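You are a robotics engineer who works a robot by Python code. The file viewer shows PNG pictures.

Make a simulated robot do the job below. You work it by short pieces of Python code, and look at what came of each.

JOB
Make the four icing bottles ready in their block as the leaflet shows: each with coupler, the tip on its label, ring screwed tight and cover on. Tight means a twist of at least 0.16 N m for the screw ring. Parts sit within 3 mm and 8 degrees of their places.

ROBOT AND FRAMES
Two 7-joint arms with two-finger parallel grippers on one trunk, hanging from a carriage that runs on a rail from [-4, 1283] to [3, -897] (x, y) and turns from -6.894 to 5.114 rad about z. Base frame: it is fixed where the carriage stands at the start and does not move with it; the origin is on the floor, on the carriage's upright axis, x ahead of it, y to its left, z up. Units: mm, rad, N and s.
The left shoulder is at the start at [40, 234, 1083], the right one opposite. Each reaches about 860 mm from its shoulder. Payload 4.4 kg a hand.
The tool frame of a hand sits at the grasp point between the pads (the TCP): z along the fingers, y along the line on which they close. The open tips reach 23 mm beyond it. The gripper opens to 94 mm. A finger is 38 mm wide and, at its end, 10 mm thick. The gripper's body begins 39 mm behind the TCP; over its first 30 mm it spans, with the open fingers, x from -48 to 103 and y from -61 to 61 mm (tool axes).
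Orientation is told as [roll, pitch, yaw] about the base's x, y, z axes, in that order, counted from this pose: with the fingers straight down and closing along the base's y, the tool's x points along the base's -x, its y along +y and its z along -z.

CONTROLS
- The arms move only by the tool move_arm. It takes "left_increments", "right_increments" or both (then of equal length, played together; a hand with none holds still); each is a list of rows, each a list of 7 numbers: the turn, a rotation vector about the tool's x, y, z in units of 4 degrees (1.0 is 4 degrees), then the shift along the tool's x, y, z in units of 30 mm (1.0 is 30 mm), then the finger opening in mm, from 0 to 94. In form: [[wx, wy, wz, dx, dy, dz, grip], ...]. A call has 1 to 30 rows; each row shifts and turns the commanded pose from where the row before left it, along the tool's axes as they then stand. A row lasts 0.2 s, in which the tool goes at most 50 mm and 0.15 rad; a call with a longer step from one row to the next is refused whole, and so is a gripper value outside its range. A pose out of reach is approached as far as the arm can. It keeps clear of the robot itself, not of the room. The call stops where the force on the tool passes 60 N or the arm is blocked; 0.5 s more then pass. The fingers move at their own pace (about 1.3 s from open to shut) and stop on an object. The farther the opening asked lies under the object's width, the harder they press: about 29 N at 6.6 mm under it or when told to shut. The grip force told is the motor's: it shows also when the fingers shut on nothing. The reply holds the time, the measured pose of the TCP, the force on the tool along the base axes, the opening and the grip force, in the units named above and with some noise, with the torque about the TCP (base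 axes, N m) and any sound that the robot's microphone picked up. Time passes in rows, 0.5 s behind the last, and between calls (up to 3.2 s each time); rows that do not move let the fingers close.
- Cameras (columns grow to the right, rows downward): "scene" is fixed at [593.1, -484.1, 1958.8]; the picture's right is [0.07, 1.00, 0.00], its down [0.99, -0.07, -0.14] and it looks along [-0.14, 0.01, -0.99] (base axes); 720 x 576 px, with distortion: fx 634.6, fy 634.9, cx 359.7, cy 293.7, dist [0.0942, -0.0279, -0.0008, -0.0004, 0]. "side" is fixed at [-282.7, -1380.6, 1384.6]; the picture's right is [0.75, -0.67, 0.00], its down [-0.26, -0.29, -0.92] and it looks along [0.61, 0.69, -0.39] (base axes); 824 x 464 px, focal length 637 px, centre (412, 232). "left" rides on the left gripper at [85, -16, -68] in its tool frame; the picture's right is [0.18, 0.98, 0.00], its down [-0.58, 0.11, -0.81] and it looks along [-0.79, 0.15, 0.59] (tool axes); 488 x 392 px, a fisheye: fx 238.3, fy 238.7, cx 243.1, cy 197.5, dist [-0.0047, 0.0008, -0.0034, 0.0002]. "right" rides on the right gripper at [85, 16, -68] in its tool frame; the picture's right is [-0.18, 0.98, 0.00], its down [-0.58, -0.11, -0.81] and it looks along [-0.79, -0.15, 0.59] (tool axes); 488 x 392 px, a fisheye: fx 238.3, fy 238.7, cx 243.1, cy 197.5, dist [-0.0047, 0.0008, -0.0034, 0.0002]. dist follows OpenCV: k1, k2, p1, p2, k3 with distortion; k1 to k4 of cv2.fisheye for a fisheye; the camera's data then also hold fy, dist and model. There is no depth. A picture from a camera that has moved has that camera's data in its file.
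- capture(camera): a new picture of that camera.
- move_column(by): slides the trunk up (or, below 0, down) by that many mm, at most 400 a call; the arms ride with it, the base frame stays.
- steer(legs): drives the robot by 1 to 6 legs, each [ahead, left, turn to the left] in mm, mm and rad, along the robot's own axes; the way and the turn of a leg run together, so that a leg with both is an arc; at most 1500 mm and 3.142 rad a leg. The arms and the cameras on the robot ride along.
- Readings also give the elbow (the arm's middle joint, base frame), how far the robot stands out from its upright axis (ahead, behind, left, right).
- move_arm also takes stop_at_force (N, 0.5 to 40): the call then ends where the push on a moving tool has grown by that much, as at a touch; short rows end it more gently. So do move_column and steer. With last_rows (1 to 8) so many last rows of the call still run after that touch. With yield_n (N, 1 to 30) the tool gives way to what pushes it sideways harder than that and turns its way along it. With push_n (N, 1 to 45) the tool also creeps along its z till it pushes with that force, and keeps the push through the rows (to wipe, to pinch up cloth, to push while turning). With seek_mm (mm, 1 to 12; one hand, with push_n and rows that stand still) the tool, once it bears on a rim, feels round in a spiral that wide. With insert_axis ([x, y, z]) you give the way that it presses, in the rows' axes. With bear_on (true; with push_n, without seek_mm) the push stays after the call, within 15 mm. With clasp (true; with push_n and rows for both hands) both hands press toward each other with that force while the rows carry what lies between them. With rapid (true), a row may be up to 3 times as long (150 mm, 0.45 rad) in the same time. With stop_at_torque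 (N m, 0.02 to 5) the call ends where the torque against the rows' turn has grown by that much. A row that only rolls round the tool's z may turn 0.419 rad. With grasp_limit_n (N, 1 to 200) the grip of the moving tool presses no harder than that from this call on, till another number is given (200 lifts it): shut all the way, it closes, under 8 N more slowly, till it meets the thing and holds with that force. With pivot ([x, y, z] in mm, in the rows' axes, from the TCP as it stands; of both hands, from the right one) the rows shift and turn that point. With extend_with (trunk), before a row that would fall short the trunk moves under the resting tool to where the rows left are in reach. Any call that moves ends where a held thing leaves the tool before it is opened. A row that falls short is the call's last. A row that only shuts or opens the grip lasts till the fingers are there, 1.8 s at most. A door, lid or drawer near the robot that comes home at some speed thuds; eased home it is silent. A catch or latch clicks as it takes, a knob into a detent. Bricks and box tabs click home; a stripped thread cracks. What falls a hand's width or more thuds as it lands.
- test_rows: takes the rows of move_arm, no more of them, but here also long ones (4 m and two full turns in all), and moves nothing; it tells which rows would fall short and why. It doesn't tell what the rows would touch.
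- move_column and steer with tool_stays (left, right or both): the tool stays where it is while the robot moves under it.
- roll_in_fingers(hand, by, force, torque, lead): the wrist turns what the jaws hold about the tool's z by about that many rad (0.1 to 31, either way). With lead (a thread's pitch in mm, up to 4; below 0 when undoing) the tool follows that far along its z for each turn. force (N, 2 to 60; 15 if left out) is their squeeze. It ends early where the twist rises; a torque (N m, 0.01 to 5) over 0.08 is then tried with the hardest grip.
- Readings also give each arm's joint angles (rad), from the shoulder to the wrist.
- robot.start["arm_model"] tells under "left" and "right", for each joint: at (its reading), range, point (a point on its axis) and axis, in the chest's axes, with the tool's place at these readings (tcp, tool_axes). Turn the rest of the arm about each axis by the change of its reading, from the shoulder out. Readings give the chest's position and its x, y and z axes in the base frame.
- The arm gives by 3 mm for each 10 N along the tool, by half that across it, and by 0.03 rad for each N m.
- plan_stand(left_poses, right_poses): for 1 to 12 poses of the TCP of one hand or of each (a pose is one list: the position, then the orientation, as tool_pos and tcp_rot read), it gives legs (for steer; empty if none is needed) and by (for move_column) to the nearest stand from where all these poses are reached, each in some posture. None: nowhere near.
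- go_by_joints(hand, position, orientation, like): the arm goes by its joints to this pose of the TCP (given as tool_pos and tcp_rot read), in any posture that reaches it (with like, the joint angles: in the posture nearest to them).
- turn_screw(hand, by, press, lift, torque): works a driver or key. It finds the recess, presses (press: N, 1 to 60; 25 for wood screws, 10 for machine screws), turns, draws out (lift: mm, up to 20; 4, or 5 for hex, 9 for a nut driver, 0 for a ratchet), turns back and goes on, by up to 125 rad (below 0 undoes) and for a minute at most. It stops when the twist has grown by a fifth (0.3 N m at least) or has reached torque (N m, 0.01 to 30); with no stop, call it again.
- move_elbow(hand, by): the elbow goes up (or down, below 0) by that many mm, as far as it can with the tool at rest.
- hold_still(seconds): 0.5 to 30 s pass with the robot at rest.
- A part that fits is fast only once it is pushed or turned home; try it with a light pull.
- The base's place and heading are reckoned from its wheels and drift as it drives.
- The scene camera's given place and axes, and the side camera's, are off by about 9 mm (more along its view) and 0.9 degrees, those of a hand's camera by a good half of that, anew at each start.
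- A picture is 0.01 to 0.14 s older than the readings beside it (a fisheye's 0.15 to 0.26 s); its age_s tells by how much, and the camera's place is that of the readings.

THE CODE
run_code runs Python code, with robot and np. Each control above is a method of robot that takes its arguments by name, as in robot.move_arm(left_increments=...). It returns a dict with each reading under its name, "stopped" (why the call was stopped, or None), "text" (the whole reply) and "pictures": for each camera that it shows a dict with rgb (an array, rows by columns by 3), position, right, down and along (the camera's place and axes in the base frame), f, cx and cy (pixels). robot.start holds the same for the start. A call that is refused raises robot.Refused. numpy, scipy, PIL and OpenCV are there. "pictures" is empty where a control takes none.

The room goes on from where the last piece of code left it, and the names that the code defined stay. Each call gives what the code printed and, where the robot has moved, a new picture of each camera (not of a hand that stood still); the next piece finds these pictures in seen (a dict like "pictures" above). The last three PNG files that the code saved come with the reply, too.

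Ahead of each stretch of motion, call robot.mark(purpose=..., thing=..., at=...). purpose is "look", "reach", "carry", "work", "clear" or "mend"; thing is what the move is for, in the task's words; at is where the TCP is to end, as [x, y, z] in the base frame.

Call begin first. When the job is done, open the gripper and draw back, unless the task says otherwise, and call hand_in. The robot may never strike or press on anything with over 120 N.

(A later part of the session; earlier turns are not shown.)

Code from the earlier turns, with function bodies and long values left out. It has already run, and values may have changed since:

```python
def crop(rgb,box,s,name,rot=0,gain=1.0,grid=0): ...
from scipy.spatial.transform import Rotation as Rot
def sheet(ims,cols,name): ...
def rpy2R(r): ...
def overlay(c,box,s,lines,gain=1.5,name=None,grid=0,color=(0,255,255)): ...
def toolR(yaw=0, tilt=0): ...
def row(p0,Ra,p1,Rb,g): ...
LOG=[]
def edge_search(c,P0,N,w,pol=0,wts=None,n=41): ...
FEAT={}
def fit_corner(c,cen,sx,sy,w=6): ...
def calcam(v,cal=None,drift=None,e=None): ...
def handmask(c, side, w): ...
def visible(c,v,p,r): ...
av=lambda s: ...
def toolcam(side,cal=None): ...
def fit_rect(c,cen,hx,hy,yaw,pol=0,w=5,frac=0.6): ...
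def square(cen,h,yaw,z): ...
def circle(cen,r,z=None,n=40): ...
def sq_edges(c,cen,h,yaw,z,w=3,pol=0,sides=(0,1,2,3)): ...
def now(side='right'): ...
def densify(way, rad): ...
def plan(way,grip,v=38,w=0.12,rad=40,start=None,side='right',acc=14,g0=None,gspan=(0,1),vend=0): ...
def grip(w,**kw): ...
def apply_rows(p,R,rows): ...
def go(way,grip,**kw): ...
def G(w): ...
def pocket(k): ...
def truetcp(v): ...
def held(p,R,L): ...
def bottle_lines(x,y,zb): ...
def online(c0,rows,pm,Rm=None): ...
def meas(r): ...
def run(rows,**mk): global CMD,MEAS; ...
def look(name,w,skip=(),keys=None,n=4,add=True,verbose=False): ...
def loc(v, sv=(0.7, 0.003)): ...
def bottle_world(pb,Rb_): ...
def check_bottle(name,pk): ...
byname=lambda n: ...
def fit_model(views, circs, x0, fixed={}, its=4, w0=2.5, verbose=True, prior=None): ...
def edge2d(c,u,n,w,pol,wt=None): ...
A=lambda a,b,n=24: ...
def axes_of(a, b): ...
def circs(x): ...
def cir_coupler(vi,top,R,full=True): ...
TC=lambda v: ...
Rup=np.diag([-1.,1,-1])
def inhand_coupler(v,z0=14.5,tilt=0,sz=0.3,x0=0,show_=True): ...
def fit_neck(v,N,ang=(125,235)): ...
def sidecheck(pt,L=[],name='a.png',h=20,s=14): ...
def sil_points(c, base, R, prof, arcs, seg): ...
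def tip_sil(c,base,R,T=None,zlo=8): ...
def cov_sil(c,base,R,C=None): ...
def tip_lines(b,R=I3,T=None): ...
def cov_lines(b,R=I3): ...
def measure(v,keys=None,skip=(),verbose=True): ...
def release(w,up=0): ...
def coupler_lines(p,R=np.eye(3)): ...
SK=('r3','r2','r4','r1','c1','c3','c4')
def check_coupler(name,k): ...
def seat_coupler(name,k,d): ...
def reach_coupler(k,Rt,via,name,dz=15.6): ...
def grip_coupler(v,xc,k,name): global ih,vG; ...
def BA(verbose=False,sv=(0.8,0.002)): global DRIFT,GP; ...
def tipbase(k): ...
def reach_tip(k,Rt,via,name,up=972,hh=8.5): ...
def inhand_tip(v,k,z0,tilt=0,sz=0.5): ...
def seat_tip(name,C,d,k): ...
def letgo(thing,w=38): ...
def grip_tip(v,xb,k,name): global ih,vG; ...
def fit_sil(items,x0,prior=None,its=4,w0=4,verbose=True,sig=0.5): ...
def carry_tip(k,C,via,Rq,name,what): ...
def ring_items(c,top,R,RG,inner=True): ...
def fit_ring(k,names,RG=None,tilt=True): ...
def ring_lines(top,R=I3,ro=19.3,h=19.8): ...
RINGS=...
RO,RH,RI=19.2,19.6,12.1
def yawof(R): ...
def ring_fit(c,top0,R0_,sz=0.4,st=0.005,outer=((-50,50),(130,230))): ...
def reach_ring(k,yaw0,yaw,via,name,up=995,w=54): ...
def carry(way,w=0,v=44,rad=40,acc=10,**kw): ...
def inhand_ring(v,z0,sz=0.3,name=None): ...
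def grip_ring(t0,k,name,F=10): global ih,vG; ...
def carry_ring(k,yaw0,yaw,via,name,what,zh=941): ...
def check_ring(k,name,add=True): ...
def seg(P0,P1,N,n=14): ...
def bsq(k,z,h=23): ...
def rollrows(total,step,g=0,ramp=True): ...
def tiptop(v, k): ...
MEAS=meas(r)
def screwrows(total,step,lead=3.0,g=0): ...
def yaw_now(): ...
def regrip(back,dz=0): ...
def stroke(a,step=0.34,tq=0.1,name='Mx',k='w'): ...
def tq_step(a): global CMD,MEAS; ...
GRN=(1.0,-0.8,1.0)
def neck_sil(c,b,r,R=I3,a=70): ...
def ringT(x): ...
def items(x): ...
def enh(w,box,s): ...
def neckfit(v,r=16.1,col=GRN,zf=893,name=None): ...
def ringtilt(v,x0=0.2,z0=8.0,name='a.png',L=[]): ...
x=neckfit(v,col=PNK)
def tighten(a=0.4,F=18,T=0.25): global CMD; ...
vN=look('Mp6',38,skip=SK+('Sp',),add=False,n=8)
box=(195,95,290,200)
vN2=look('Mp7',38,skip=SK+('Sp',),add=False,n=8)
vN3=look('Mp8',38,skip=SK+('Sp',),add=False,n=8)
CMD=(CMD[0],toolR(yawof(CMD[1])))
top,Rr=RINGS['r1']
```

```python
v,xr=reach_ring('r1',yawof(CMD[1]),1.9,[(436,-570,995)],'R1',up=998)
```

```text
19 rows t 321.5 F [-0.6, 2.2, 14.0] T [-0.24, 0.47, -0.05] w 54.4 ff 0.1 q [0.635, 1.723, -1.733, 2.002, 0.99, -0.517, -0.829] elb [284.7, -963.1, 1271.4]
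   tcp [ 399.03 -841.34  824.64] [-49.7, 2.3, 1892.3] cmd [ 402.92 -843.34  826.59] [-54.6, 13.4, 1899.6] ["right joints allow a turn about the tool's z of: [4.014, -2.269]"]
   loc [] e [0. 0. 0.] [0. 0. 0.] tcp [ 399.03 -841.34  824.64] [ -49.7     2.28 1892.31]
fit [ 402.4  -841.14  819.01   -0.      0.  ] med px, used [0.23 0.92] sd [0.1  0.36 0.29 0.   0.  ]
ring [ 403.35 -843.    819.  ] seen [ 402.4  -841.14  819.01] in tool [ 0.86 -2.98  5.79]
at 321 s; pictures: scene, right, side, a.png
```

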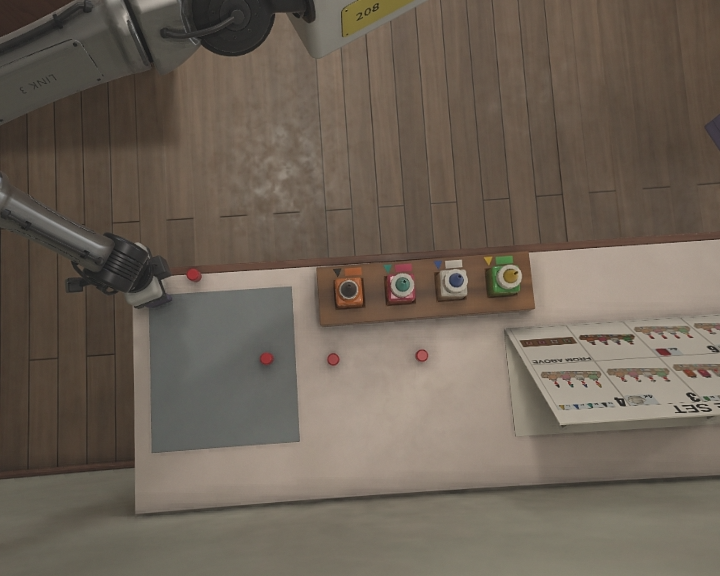

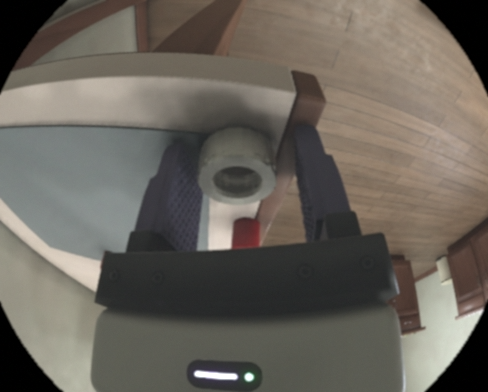

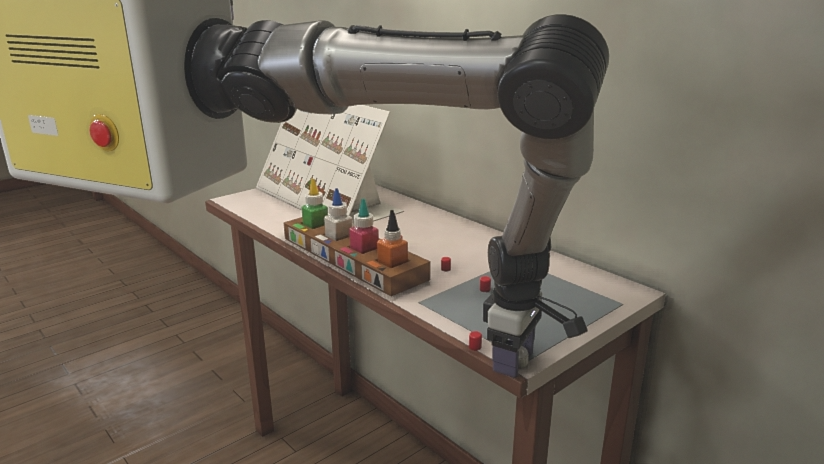

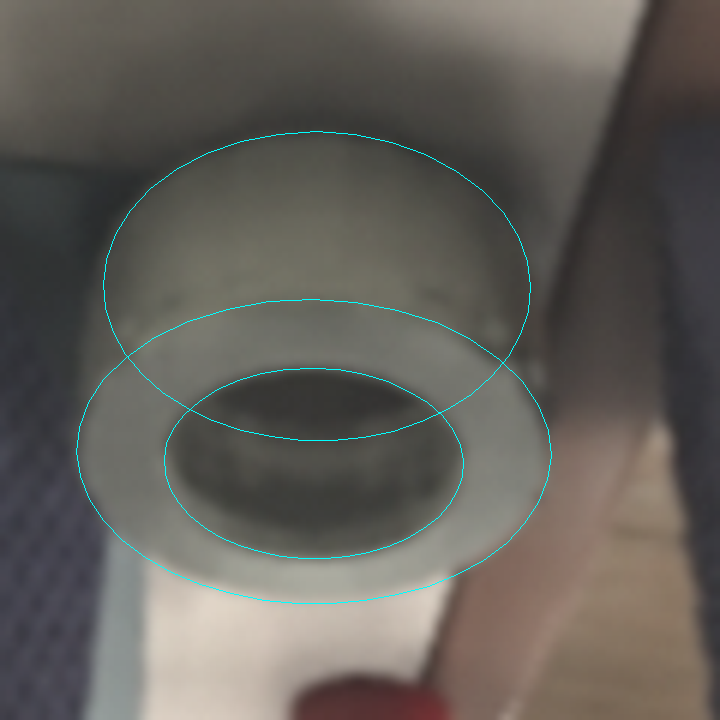

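```python
robot.mark(purpose='mend',thing='screw ring (fingertip touches the table edge)',at=[402.0,-841.3,826.8])
r=run([[0,0,0,0,0,-4.0/30,54],[0,0,0,0.6/30,-2.6/30,-2.4/30,52],G(52)])
v=look('R1b',52,verbose=True,skip=('r1',),add=False); p,R=loc(v); c=calcam(v,e=v['e']); c['mask']=None
t,Rw=ring_fit(c,np.array([402.4,-841.1,819.0]),RINGS['r1'][1]); print('seen',t,'in tool',R.T@(t-p),'axis in tool',R.T@Rw[:,2])
overlay(c,(185,105,305,225),6,ring_lines(t,Rw,RO,RH),gain=1.2,name='a.png')
```

```text
3 rows t 322.7 F [-0.9, -1.4, 0.1] T [-0.04, 0.03, 0.0] w 52.7 ff 0.1 q [0.635, 1.73, -1.728, 2.002, 0.986, -0.508, -0.829] elb [279.4, -963.0, 1273.1]
   tcp [ 402.19 -842.73  827.  ] [-61.0, 2.7, 1893.7] cmd [ 405.22 -843.1   833.13] [-54.6, 13.4, 1899.6] ["right joints allow a turn about the tool's z of: [4.014, -2.269]"]
   loc [] e [0. 0. 0.] [0. 0. 0.] tcp [ 402.19 -842.73  827.  ] [ -60.99    2.68 1893.73]
fit [ 403.26 -841.82  819.26    0.     -0.  ] med px, used [0.27 0.96] sd [0.1  0.36 0.29 0.   0.  ]
seen [ 403.26 -841.82  819.26] in tool [-0.55 -0.83  7.8 ] axis in tool [-0.01 -0.01 -1.  ]
at 323 s; pictures: scene, side, a.png
```

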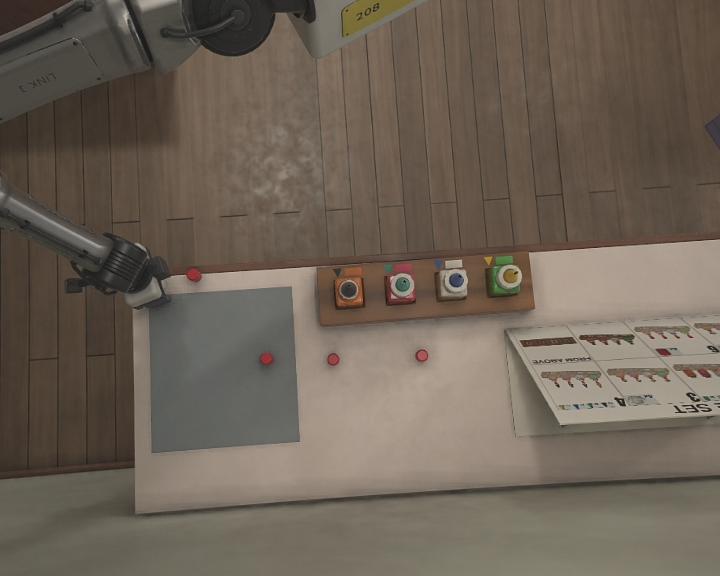

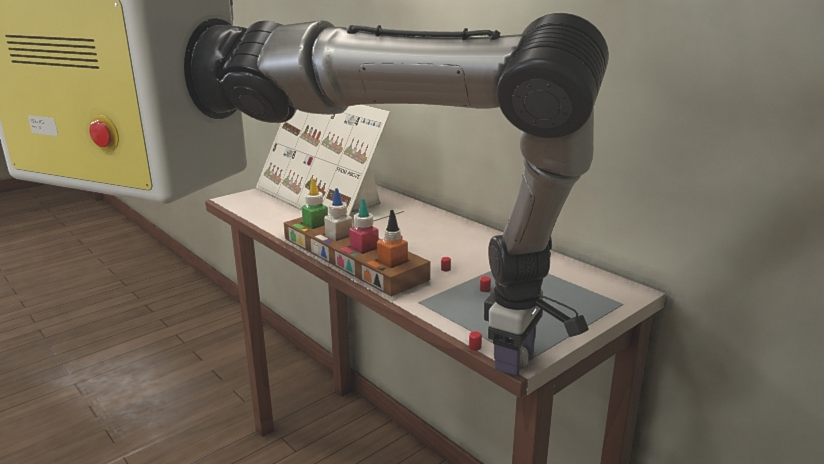

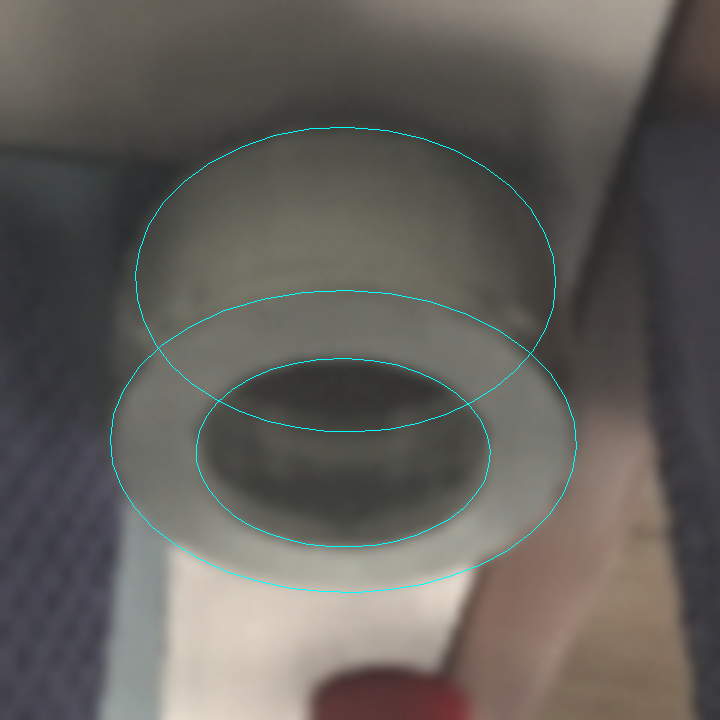

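```python
E1=Rot.from_matrix(MEAS[1]@CMD[1].T).as_rotvec()
rs=[r_ for r_ in LOG if abs(r_['clock']-310.2)<0.15][0]; Rm=rpy2R(rs['right_tcp_rot']); E2=Rot.from_matrix(Rm@toolR(yawof(Rm)).T).as_rotvec()
print(E1*1000,E2*1000)
E=Rot.from_rotvec((E1+E2)/2).as_matrix(); CMD=(MEAS[0].copy(),E@CMD[1])
robot.mark(purpose='reach',thing='screw ring',at=[402.6,-842.2,827.0])
r=run([row(*CMD,CMD[0]+CMD[1]@[-0.5,-0.4,0],CMD[1],48),G(0)],grasp_limit_n=10)
assert 34<r['right_grip_width']<41
vG=look('G1r',r['right_grip_width'],skip=('r1',),add=False); FEAT.pop('r1',None)
p,R=loc(vG); z0=(R.T@(np.array([403.0,-841.6,819.1])-p))[2]; print(z0)
ih=inhand_ring(vG,z0,sz=0.5,name='b.png'); print(ih)
```

```text
[12.16 -2.62 -5.85] [16.17  1.84  0.07]
2 rows t 324.5 F [-0.1, 0.8, -0.2] T [-0.01, 0.0, 0.02] w 36.5 ff 7.9 q [0.635, 1.728, -1.726, 2.004, 0.986, -0.511, -0.827] elb [279.4, -963.0, 1273.1]
   tcp [ 401.97 -840.77  826.92] [-61.6, 2.6, 1894.3] cmd [ 402.4  -842.13  827.02] [-59.5, 0.1, 1896.7] ["right joints allow a turn about the tool's z of: [4.014, -2.269]"]
   loc [] e [0. 0. 0.] [0. 0. 0.] tcp [ 401.97 -840.77  826.92] [ -61.64    2.61 1894.34]
7.850753660591729
fit [ 0.24 -0.31  7.77  0.    0.01] med px, used [0.24 0.92] sd [0.46 0.13 0.42 0.01 0.01]
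(array([ 0.24, -0.31,  7.77]), array([[-1.  ,  0.  , -0.01],
       [-0.  ,  1.  ,  0.  ],
       [ 0.01,  0.  , -1.  ]]))
at 325 s; pictures: scene, right, side, b.png
```

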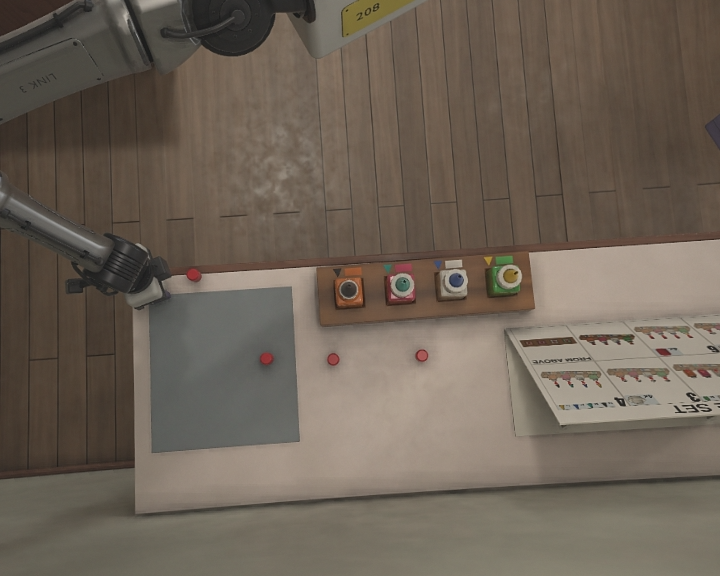

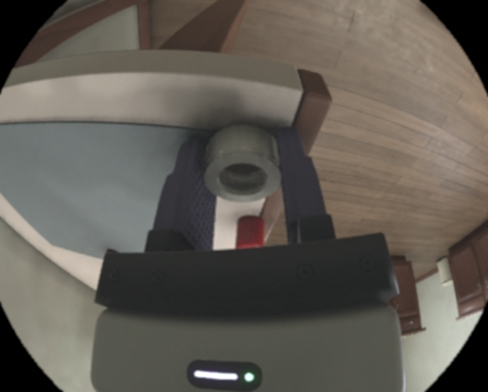

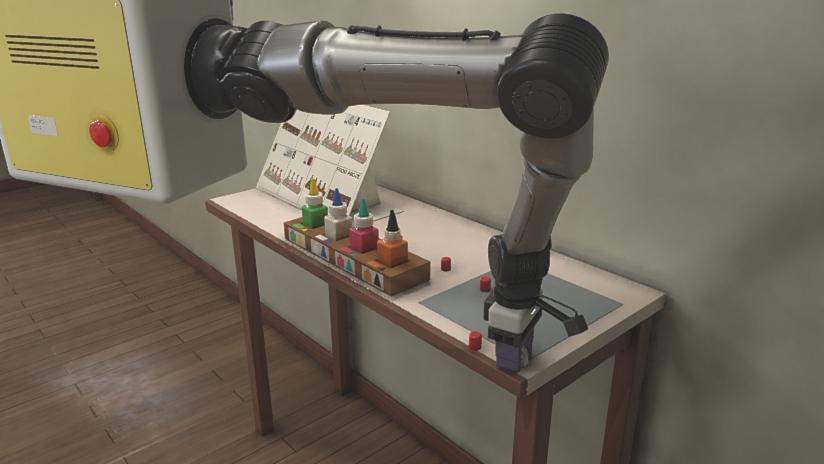

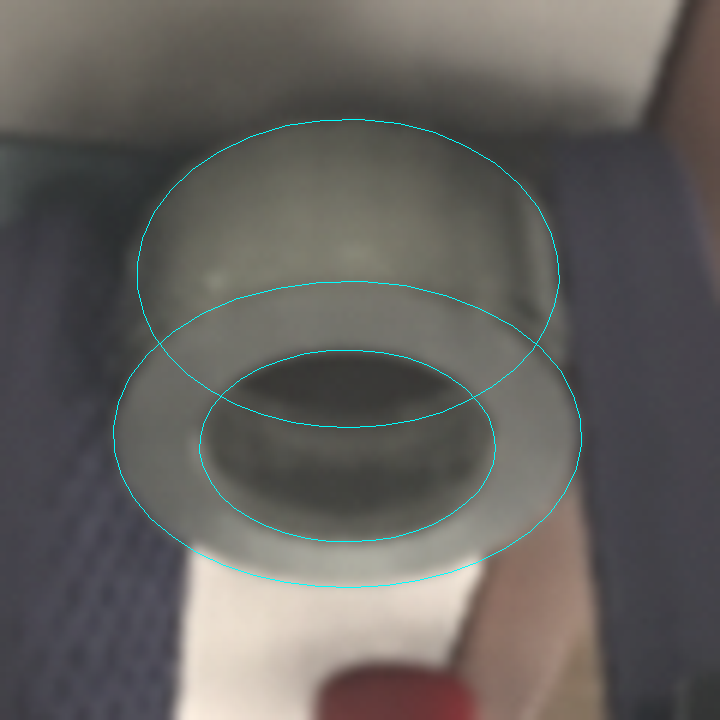

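```python
v,d=carry_ring('o',1.9,4.25,[(430,-620,995)],'Ko','orange',zh=942); print(d)
ORG=(-0.6,0.3,1.0)
x=neckfit(v,col=ORG); y=ringtilt(v,ih[0][0],ih[0][2],'b.png',[circle((x[0],x[1],v['tcp'][0][2]-893),x[2])])
```

```text
23 rows t 329.4 F [0.5, 0.6, -1.2] T [-0.02, 0.0, 0.02] w 36.5 ff 8.2 q [0.902, 1.035, -1.286, 2.241, 1.127, -1.541, -2.634] elb [428.9, -815.2, 1123.7]
   tcp [ 444.75 -490.39  941.57] [0.3, -2.9, -2037.4] cmd [ 443.8  -491.29  941.77] [0.0, 0.0, -2033.2] ["right joints allow a turn about the tool's z of: [5.934, -0.349]"]
    matC [ 1.61 -3.66] 0 0.1 
    V2 [-0.22 -1.13] [0.05 1.  ] 
    V3 [-0.39 -0.38] [0.08 1.  ] 
   loc ['matC', 'V2', 'V3'] e [ 0.44 -0.26 -0.12] [ 2.69 -0.11 -0.45] tcp [ 445.16 -490.45  941.25] [   -0.8     -0.47 -2037.85]
fit [ 0.39 -0.3   7.7   0.    0.01] med px, used [0.29 0.7 ] sd [0.32 0.1  0.28 0.01 0.01]
ring top [ 444.99 -490.09  933.48] axis [-0.   -0.01  1.  ] bottle axis [ 443.63 -490.94  907.79]
fit [ 442.87 -491.78] med px, used [0.17 0.57] sd [0.19 0.21]
tip seen at [ 442.87 -491.78]
[ -1.36  -0.85 -25.69]
neck in tool None (0.16518917354258186, 0.5714285714285714)
Traceback (most recent call last):
  File "code131", line 3, in <module>
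    x=neckfit(v,col=ORG); y=ringtilt(v,ih[0][0],ih[0][2],'b.png',[circle((x[0],x[1],v['tcp'][0][2]-893),x[2])])
                                                                          ~^^^
TypeError: 'NoneType' object is not subscriptable
at 329 s; pictures: scene, right, side, a.png
```

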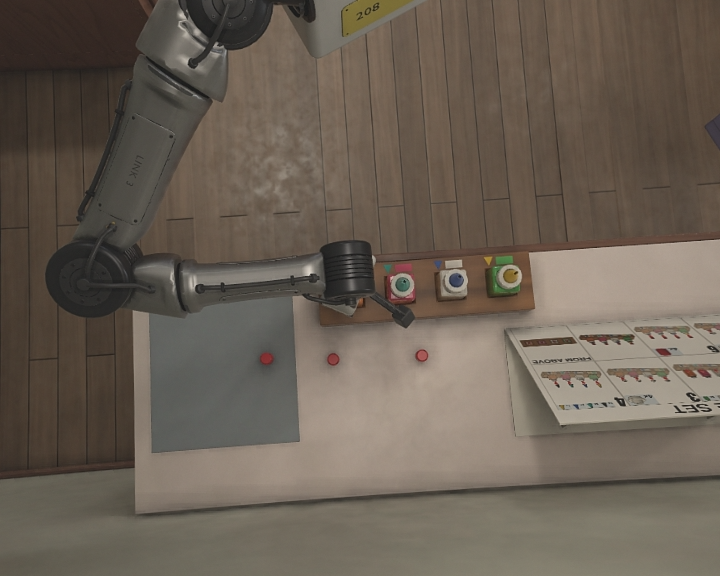

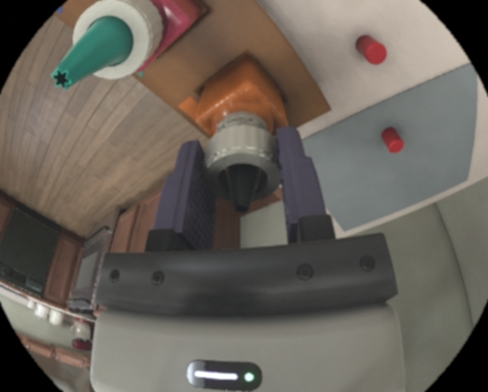

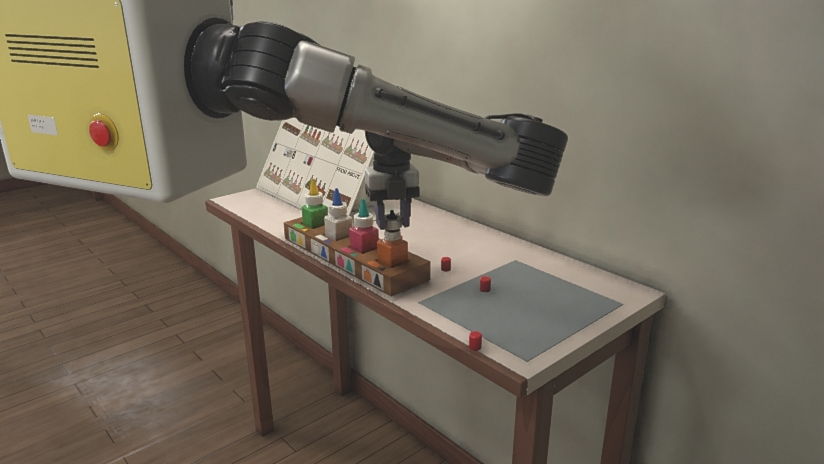

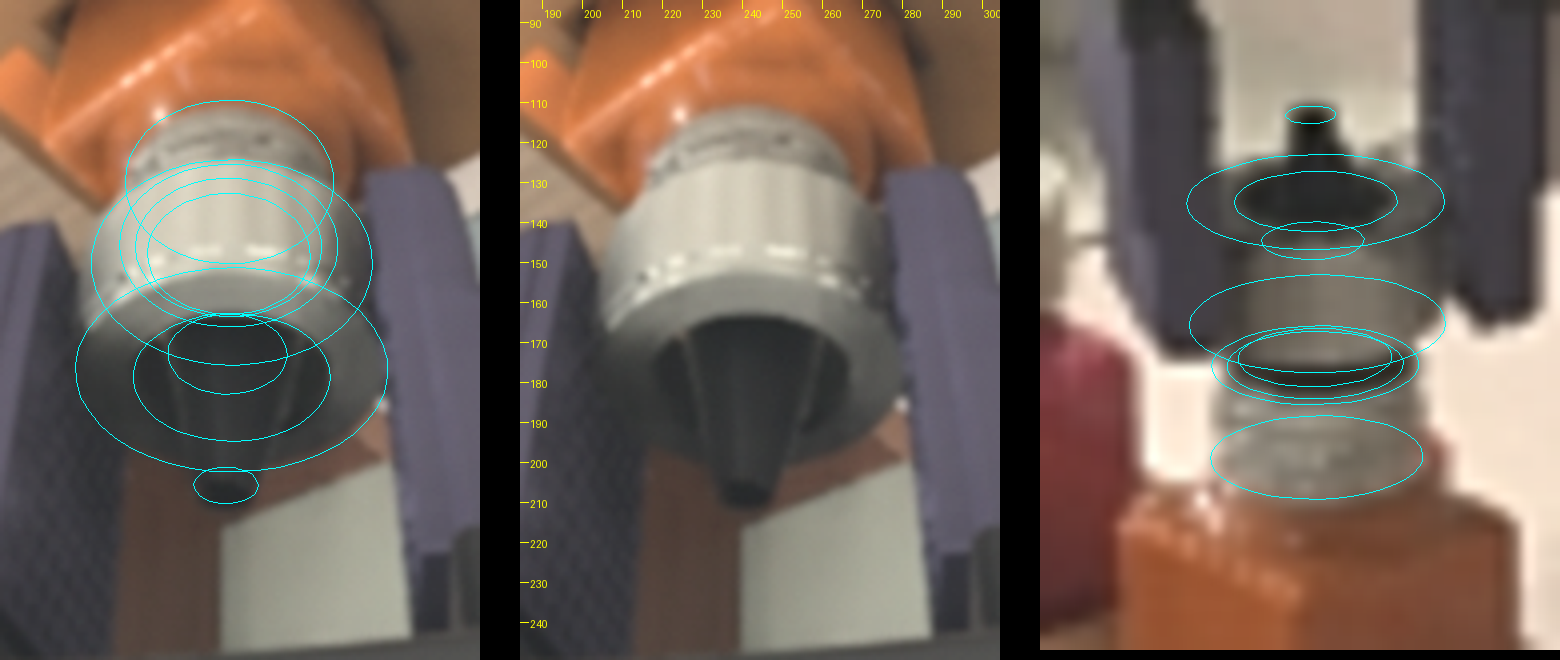

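```python
def neckfit(v,r=16.1,col=GRN,zf=893,x0=(0,-1)):
    tc=TC(v); tc['mask']=None; zz=v['tcp'][0][2]
    x=fit_sil(lambda x:[(tc,neck_sil(tc,np.array([x[0],x[1],zz-zf]),x[2],Rup,55),0,col)],[*x0,16.1],prior=lambda x:(x[2]-r)/0.05,w0=3,verbose=False)
    print('neck in tool',x,fit_sil.q); return x
x=neckfit(v,col=ORG,x0=(-2,-1)); y=ringtilt(v,ih[0][0],ih[0][2],'b.png',[circle((x[0],x[1],v['tcp'][0][2]-893),x[2])])
```

```text
neck in tool [-2.42 -1.45 16.1 ] (0.15397382550802163, 1.0)
fit [ 0.54 -0.32  0.02  7.8 ] med px, used [0.18 0.98] sd [0.18 0.08 0.   0.18]
top [ 0.39 -0.32  7.81] bottom [ 0.78 -0.32 27.4 ]
at 329 s; pictures: b.png
```

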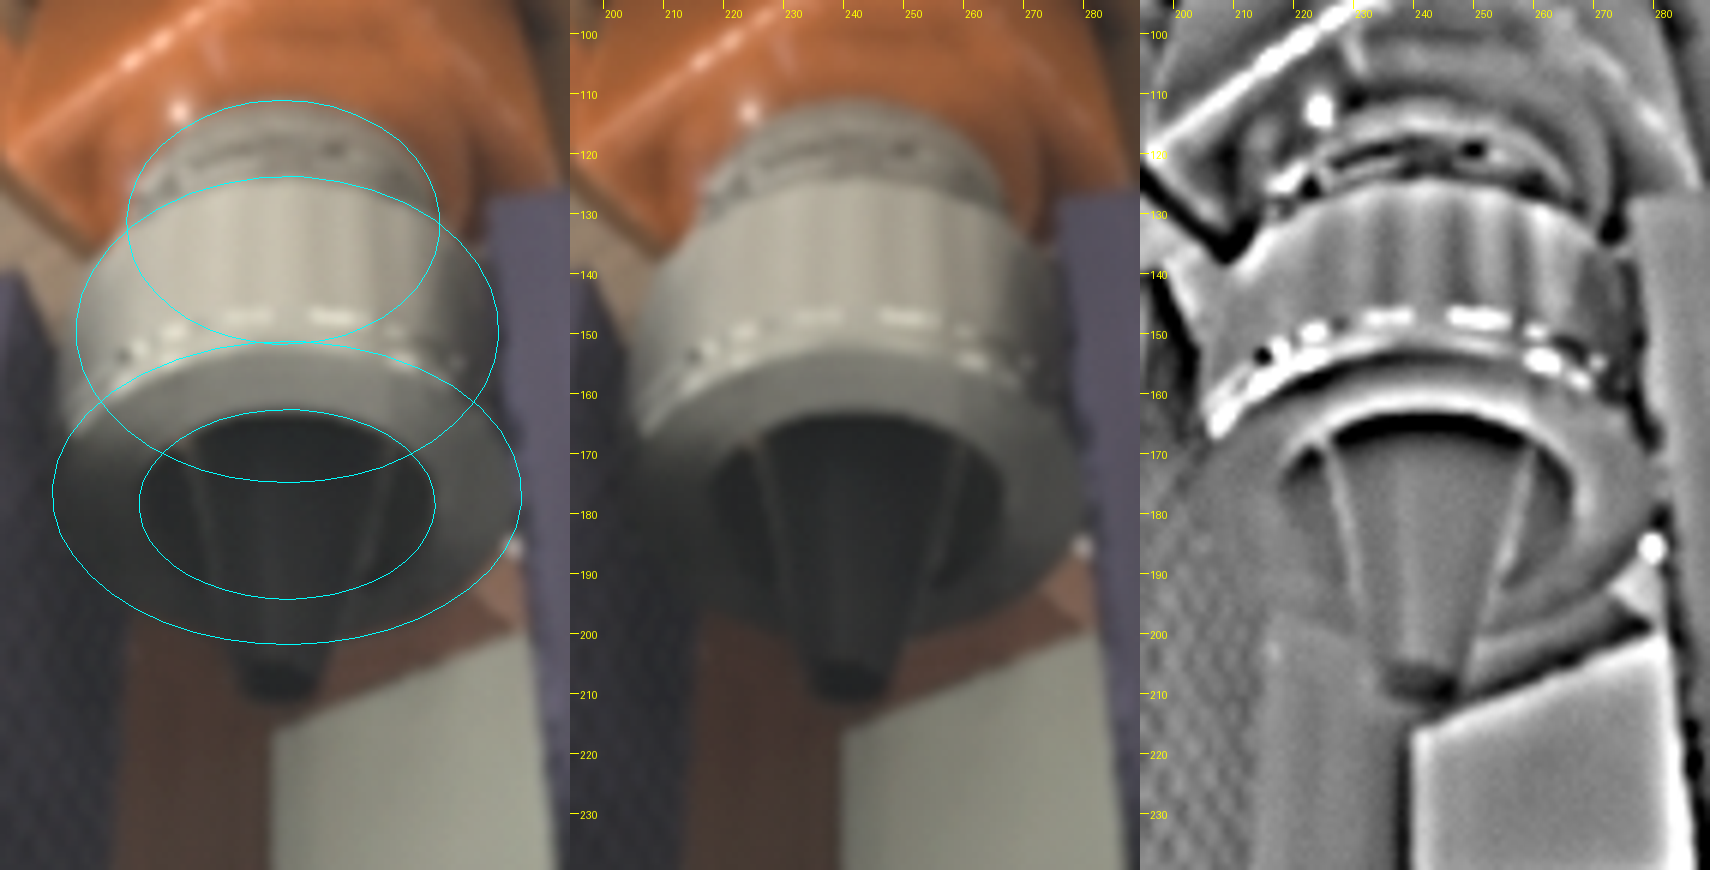

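```python
r=run([[0,0,0,-1.7/30,-0.5/30,1.8/30,0],[0,0,0,-1.6/30,-0.45/30,2.0/30,0],G(0)])
v=look('Ko2',38,skip=SK+('So',),add=False)
x=neckfit(v,col=ORG); y=ringtilt(v,ih[0][0],ih[0][2],'b.png',[circle((x[0],x[1],v['tcp'][0][2]-893),x[2])])
```

```text
3 rows t 330.0 F [0.1, 0.0, 0.4] T [0.01, -0.01, -0.01] w 36.5 ff 7.9 q [0.894, 1.042, -1.29, 2.244, 1.119, -1.531, -2.634] elb [427.2, -818.4, 1126.3]
   tcp [ 443.8  -493.17  936.93] [-0.7, -2.3, -2037.5] cmd [ 441.48 -493.82  937.97] [0.0, 0.0, -2033.2] ["right joints allow a turn about the tool's z of: [5.934, -0.349]"]
neck in tool [ 0.99 -1.02 16.09] (0.1949599700837092, 0.9166666666666666)
fit [ 0.53 -0.25  0.02  7.83] med px, used [0.19 0.96] sd [0.18 0.08 0.   0.18]
top [ 0.38 -0.25  7.83] bottom [ 0.78 -0.25 27.42]
at 330 s; pictures: scene, right, side, b.png
```

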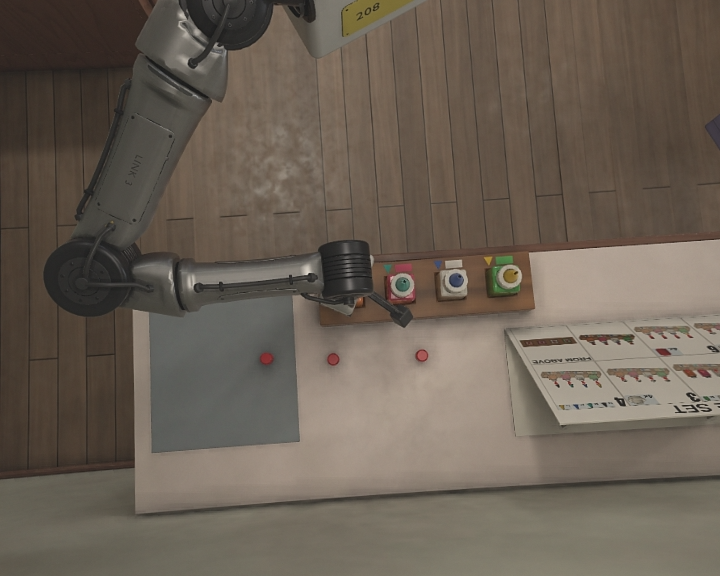

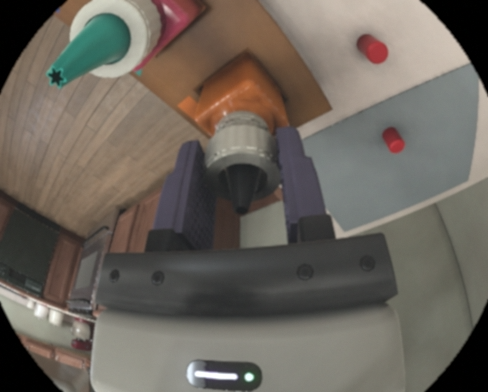

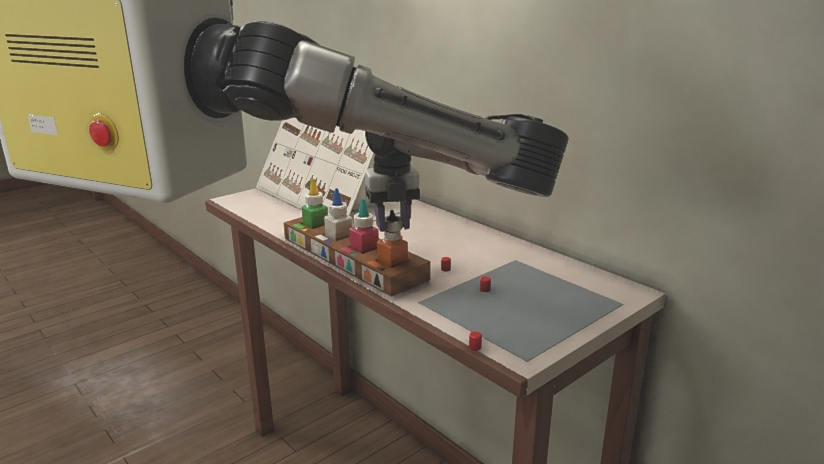

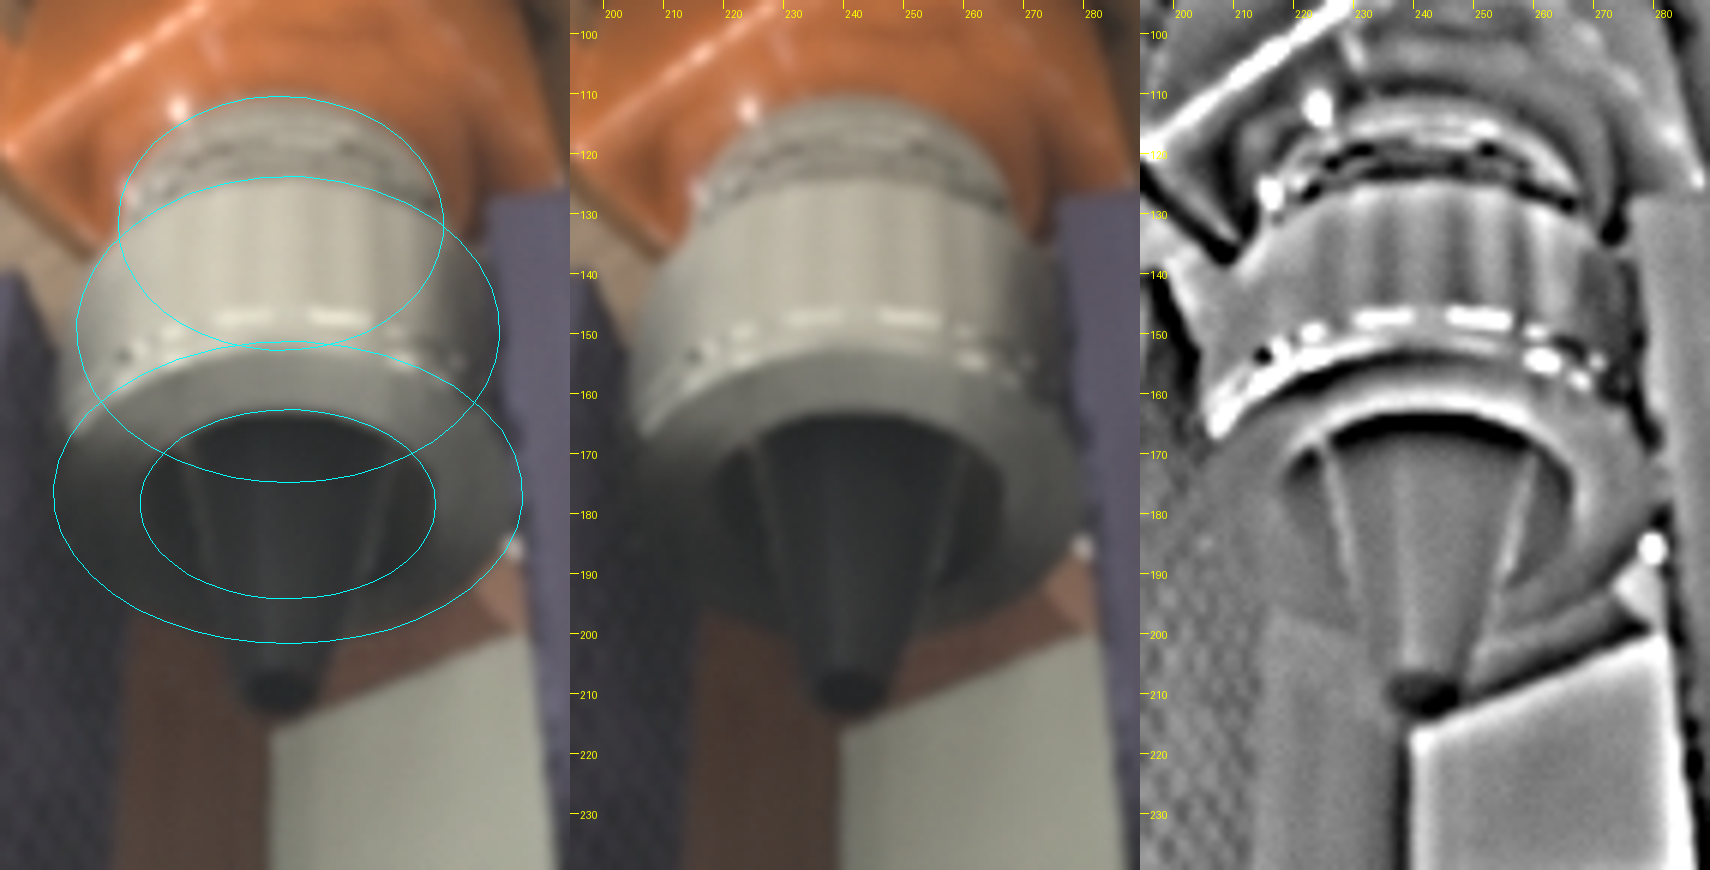

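```python
r=run([[0,0,0,0,-0.6/30,0.8/30,0]]+[[0,0,0,0,0,1.3/30,0]]*8,stop_at_force=4.5)
v=look('Ko3',38,skip=SK+('So',),add=False)
x=neckfit(v,col=ORG); y=ringtilt(v,ih[0][0],ih[0][2],'b.png')
```

```text
9 rows t 332.4 F [0.5, 0.2, 0.0] T [-0.01, 0.04, 0.0] w 36.5 ff 7.9 q [0.881, 1.037, -1.299, 2.234, 1.101, -1.518, -2.637] elb [427.2, -817.5, 1121.7]
   tcp [ 442.87 -492.18  930.49] [-1.3, -2.4, -2038.1] cmd [ 440.94 -493.56  930.5 ] [0.0, 0.0, -2033.2] ["right joints allow a turn about the tool's z of: [5.934, -0.349]", "stopped in row 9 (right hand): the force on the tool changed by as much as was asked; the commanded pose now lies on the row's line, as far along as the tool got"]
neck in tool [ 0.73 -0.48 16.1 ] (0.1004164701405396, 1.0)
fit [ 0.44 -0.23  0.01  7.88] med px, used [0.15 0.91] sd [0.18 0.09 0.01 0.18]
top [ 0.4  -0.23  7.88] bottom [ 0.5  -0.23 27.48]
at 332 s; pictures: scene, right, side, b.png
```

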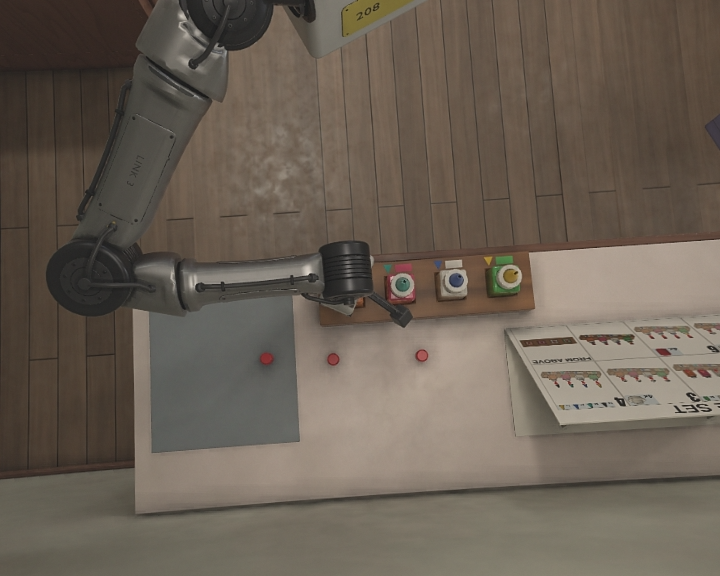

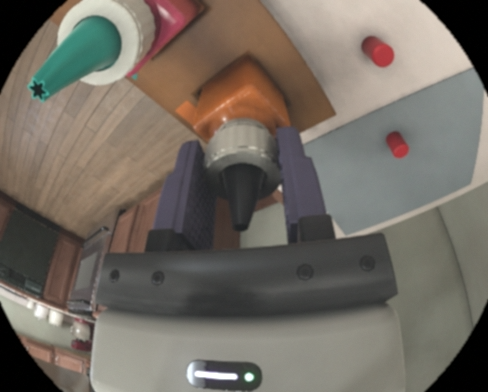

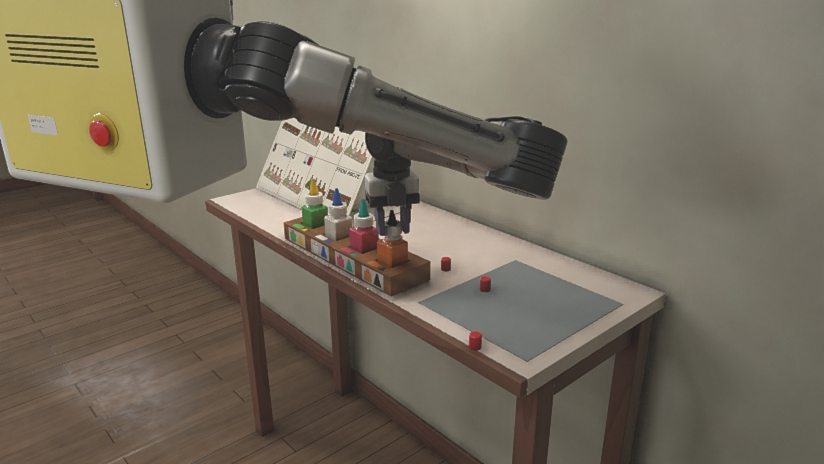

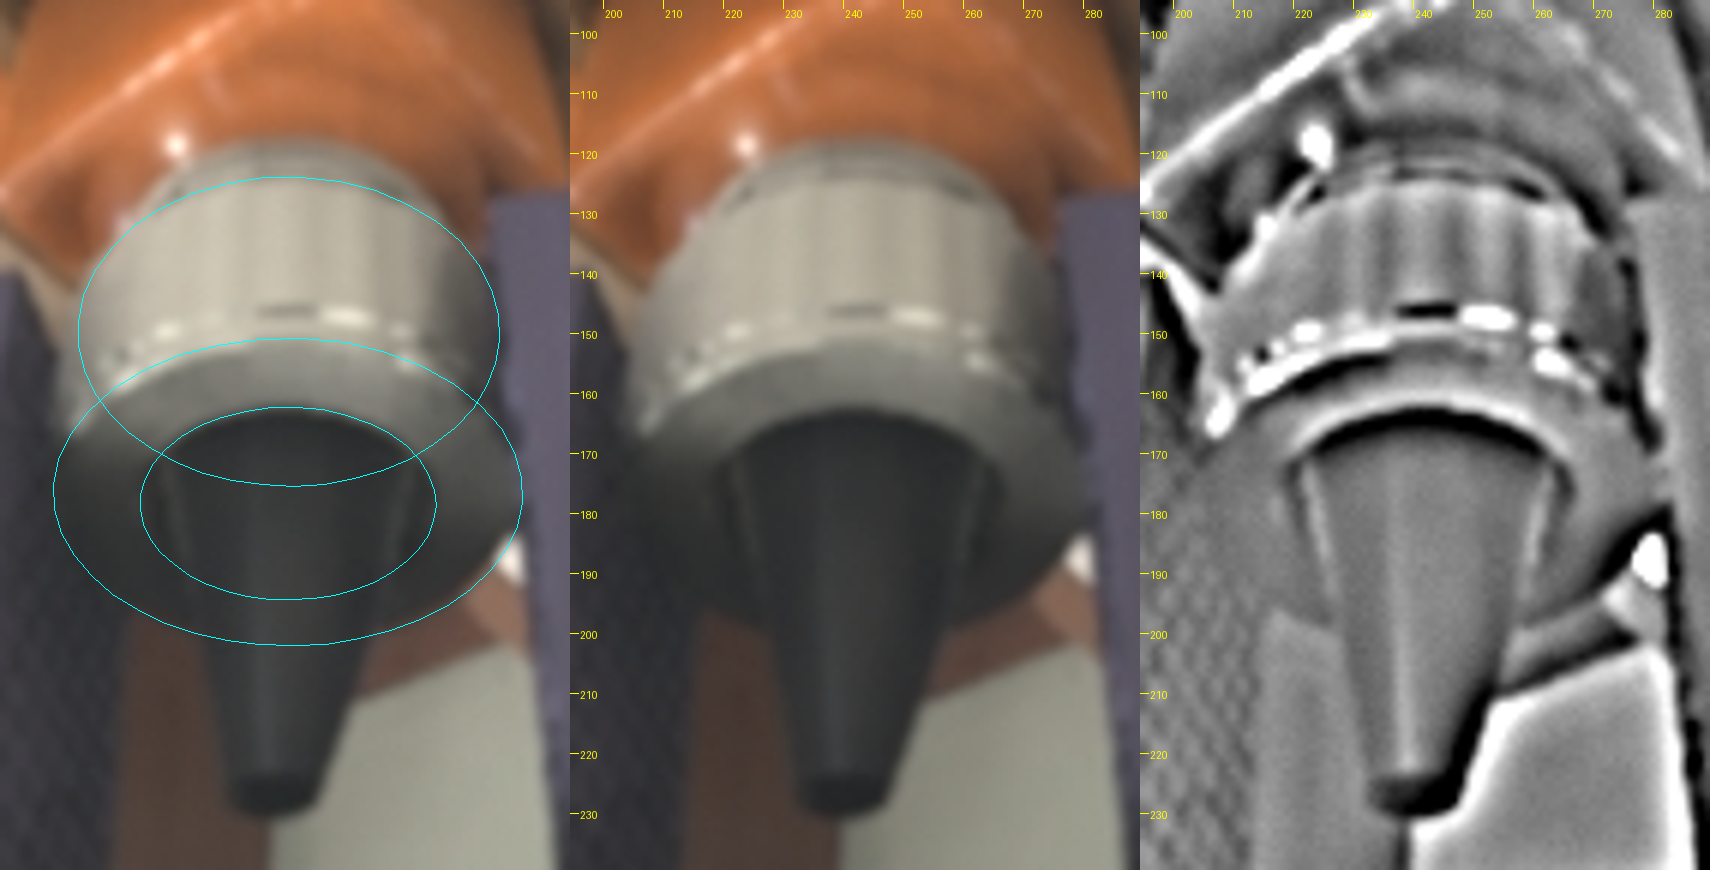

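```python
robot.mark(purpose='work',thing='screw ring on the orange bottle, turn clockwise',at=[442.9,-492.0,920.0])
ih=(np.array([0.4,-0.3,7.9]),ih[1])
print(robot.test_rows(right_increments=screwrows(5.6,0.34))['text'][:200])
r=stroke(5.6,step=0.34,name='Mo1',k='o',tq=0.13); print(r['stopped'])
```

```text
every row is in reach
18 rows t 336.3 F [0.1, -0.1, 2.8] T [0.11, 0.04, 0.01] w 36.5 ff 8.5 q [0.365, 0.826, -0.646, 2.232, 0.922, -1.861, 2.747] elb [361.0, -801.5, 1010.6]
   tcp [ 442.62 -493.11  927.61] [2.1, 1.7, -1358.9] cmd [ 440.94 -493.56  927.83] [0.0, 0.0, -1350.0] ["right joints allow a turn about the tool's z of: [0.349, -5.934]"]
fit [ 1.82 -0.2   6.48 -0.    0.  ] med px, used [0.13 0.54] sd [0.55 0.13 0.51 0.01 0.01]
turned 5.6 dz -2.88 ring top over tip base 11.55 [ 0.43 -0.6  19.28]
None
at 336 s; pictures: scene, right, side, a.png
```

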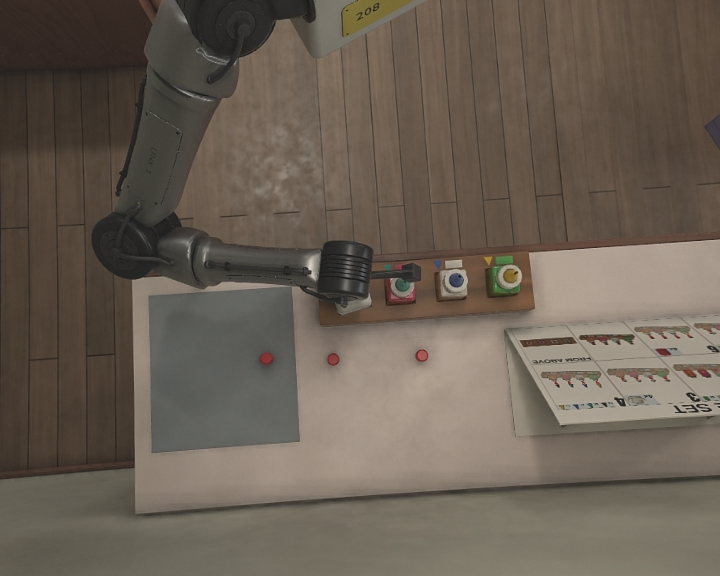

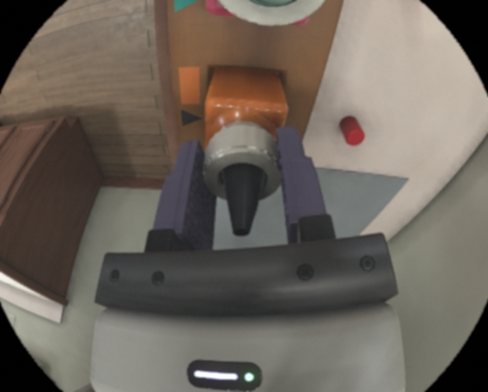

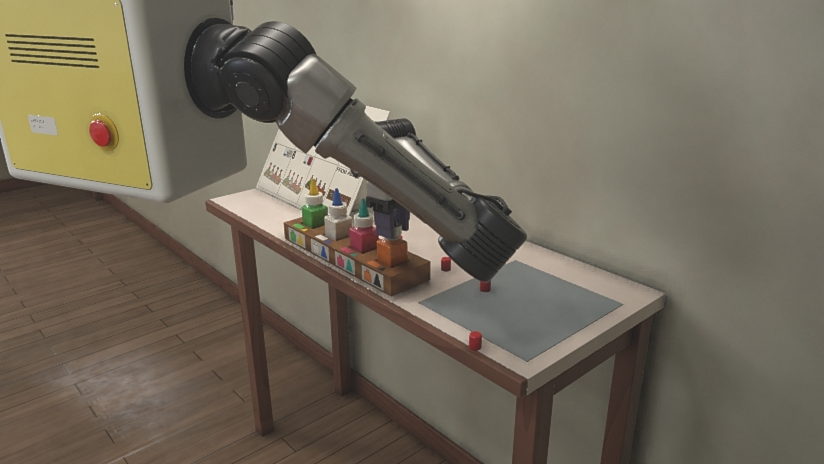

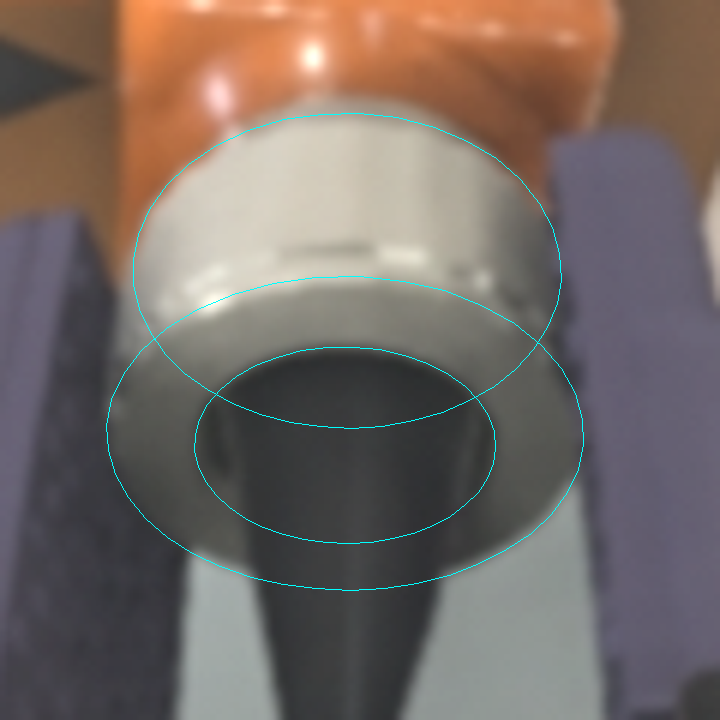

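```python
regrip(5.6,0.4)
r=run(screwrows(5.55,0.34),stop_at_torque=0.13)
if r['stopped'] is None:
    regrip(5.6,0.4)
    r=stroke(5.6,step=0.34,name='Mo3',k='o',tq=0.13)
print(r['stopped'])
```

```text
17 rows t 341.6 F [-0.4, 0.3, -0.9] T [-0.01, -0.01, 0.0] w 37.2 ff 7.7 q [0.967, 1.045, -1.414, 2.231, 1.103, -1.464, -2.615] elb [433.0, -815.0, 1136.4]
   tcp [ 441.99 -492.64  925.68] [3.3, 0.4, -2032.5] cmd [ 440.94 -493.56  928.23] [0.0, 0.0, -2033.2] ["right joints allow a turn about the tool's z of: [5.934, -0.349]"]
18 rows t 345.6 F [0.2, 0.8, 2.5] T [0.08, 0.08, 0.0] w 37.1 ff 7.5 q [0.368, 0.827, -0.66, 2.222, 0.918, -1.852, 2.697] elb [359.3, -801.9, 1016.5]
   tcp [ 443.12 -492.51  923.12] [-1.6, -3.3, -1308.6] cmd [ 440.94 -493.56  925.58] [0.0, 0.0, -1300.0] ["right joints allow a turn about the tool's z of: [0.349, -5.934]"]
17 rows t 350.9 F [0.1, -0.3, -0.5] T [-0.03, -0.04, 0.01] w 37.3 ff 8.2 q [0.974, 1.044, -1.428, 2.224, 1.11, -1.456, -2.665] elb [431.8, -816.9, 1136.7]
   tcp [ 442.69 -492.64  922.76] [-1.0, -3.2, -1986.2] cmd [ 440.94 -493.56  925.98] [0.0, 0.0, -1983.2] ["right joints allow a turn about the tool's z of: [5.934, -0.349]"]
18 rows t 354.9 F [0.5, 1.8, 2.6] T [0.07, 0.04, 0.03] w 37.2 ff 8.3 q [0.367, 0.834, -0.667, 2.22, 0.92, -1.834, 2.697] elb [360.4, -802.5, 1011.7]
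   tcp [ 442.33 -492.51  920.32] [0.3, 2.4, -1309.5] cmd [ 440.94 -493.56  923.31] [0.0, 0.0, -1300.0] ["right joints allow a turn about the tool's z of: [0.349, -5.934]"]
fit [ 1.87 -0.16  4.63 -0.   -0.01] med px, used [0.15 0.54] sd [0.51 0.13 0.46 0.01 0.01]
turned 5.61 dz -2.44 ring top over tip base 7.75 [ 0.42 -1.02 13.68]
None
at 355 s; pictures: scene, right, side, a.png
```

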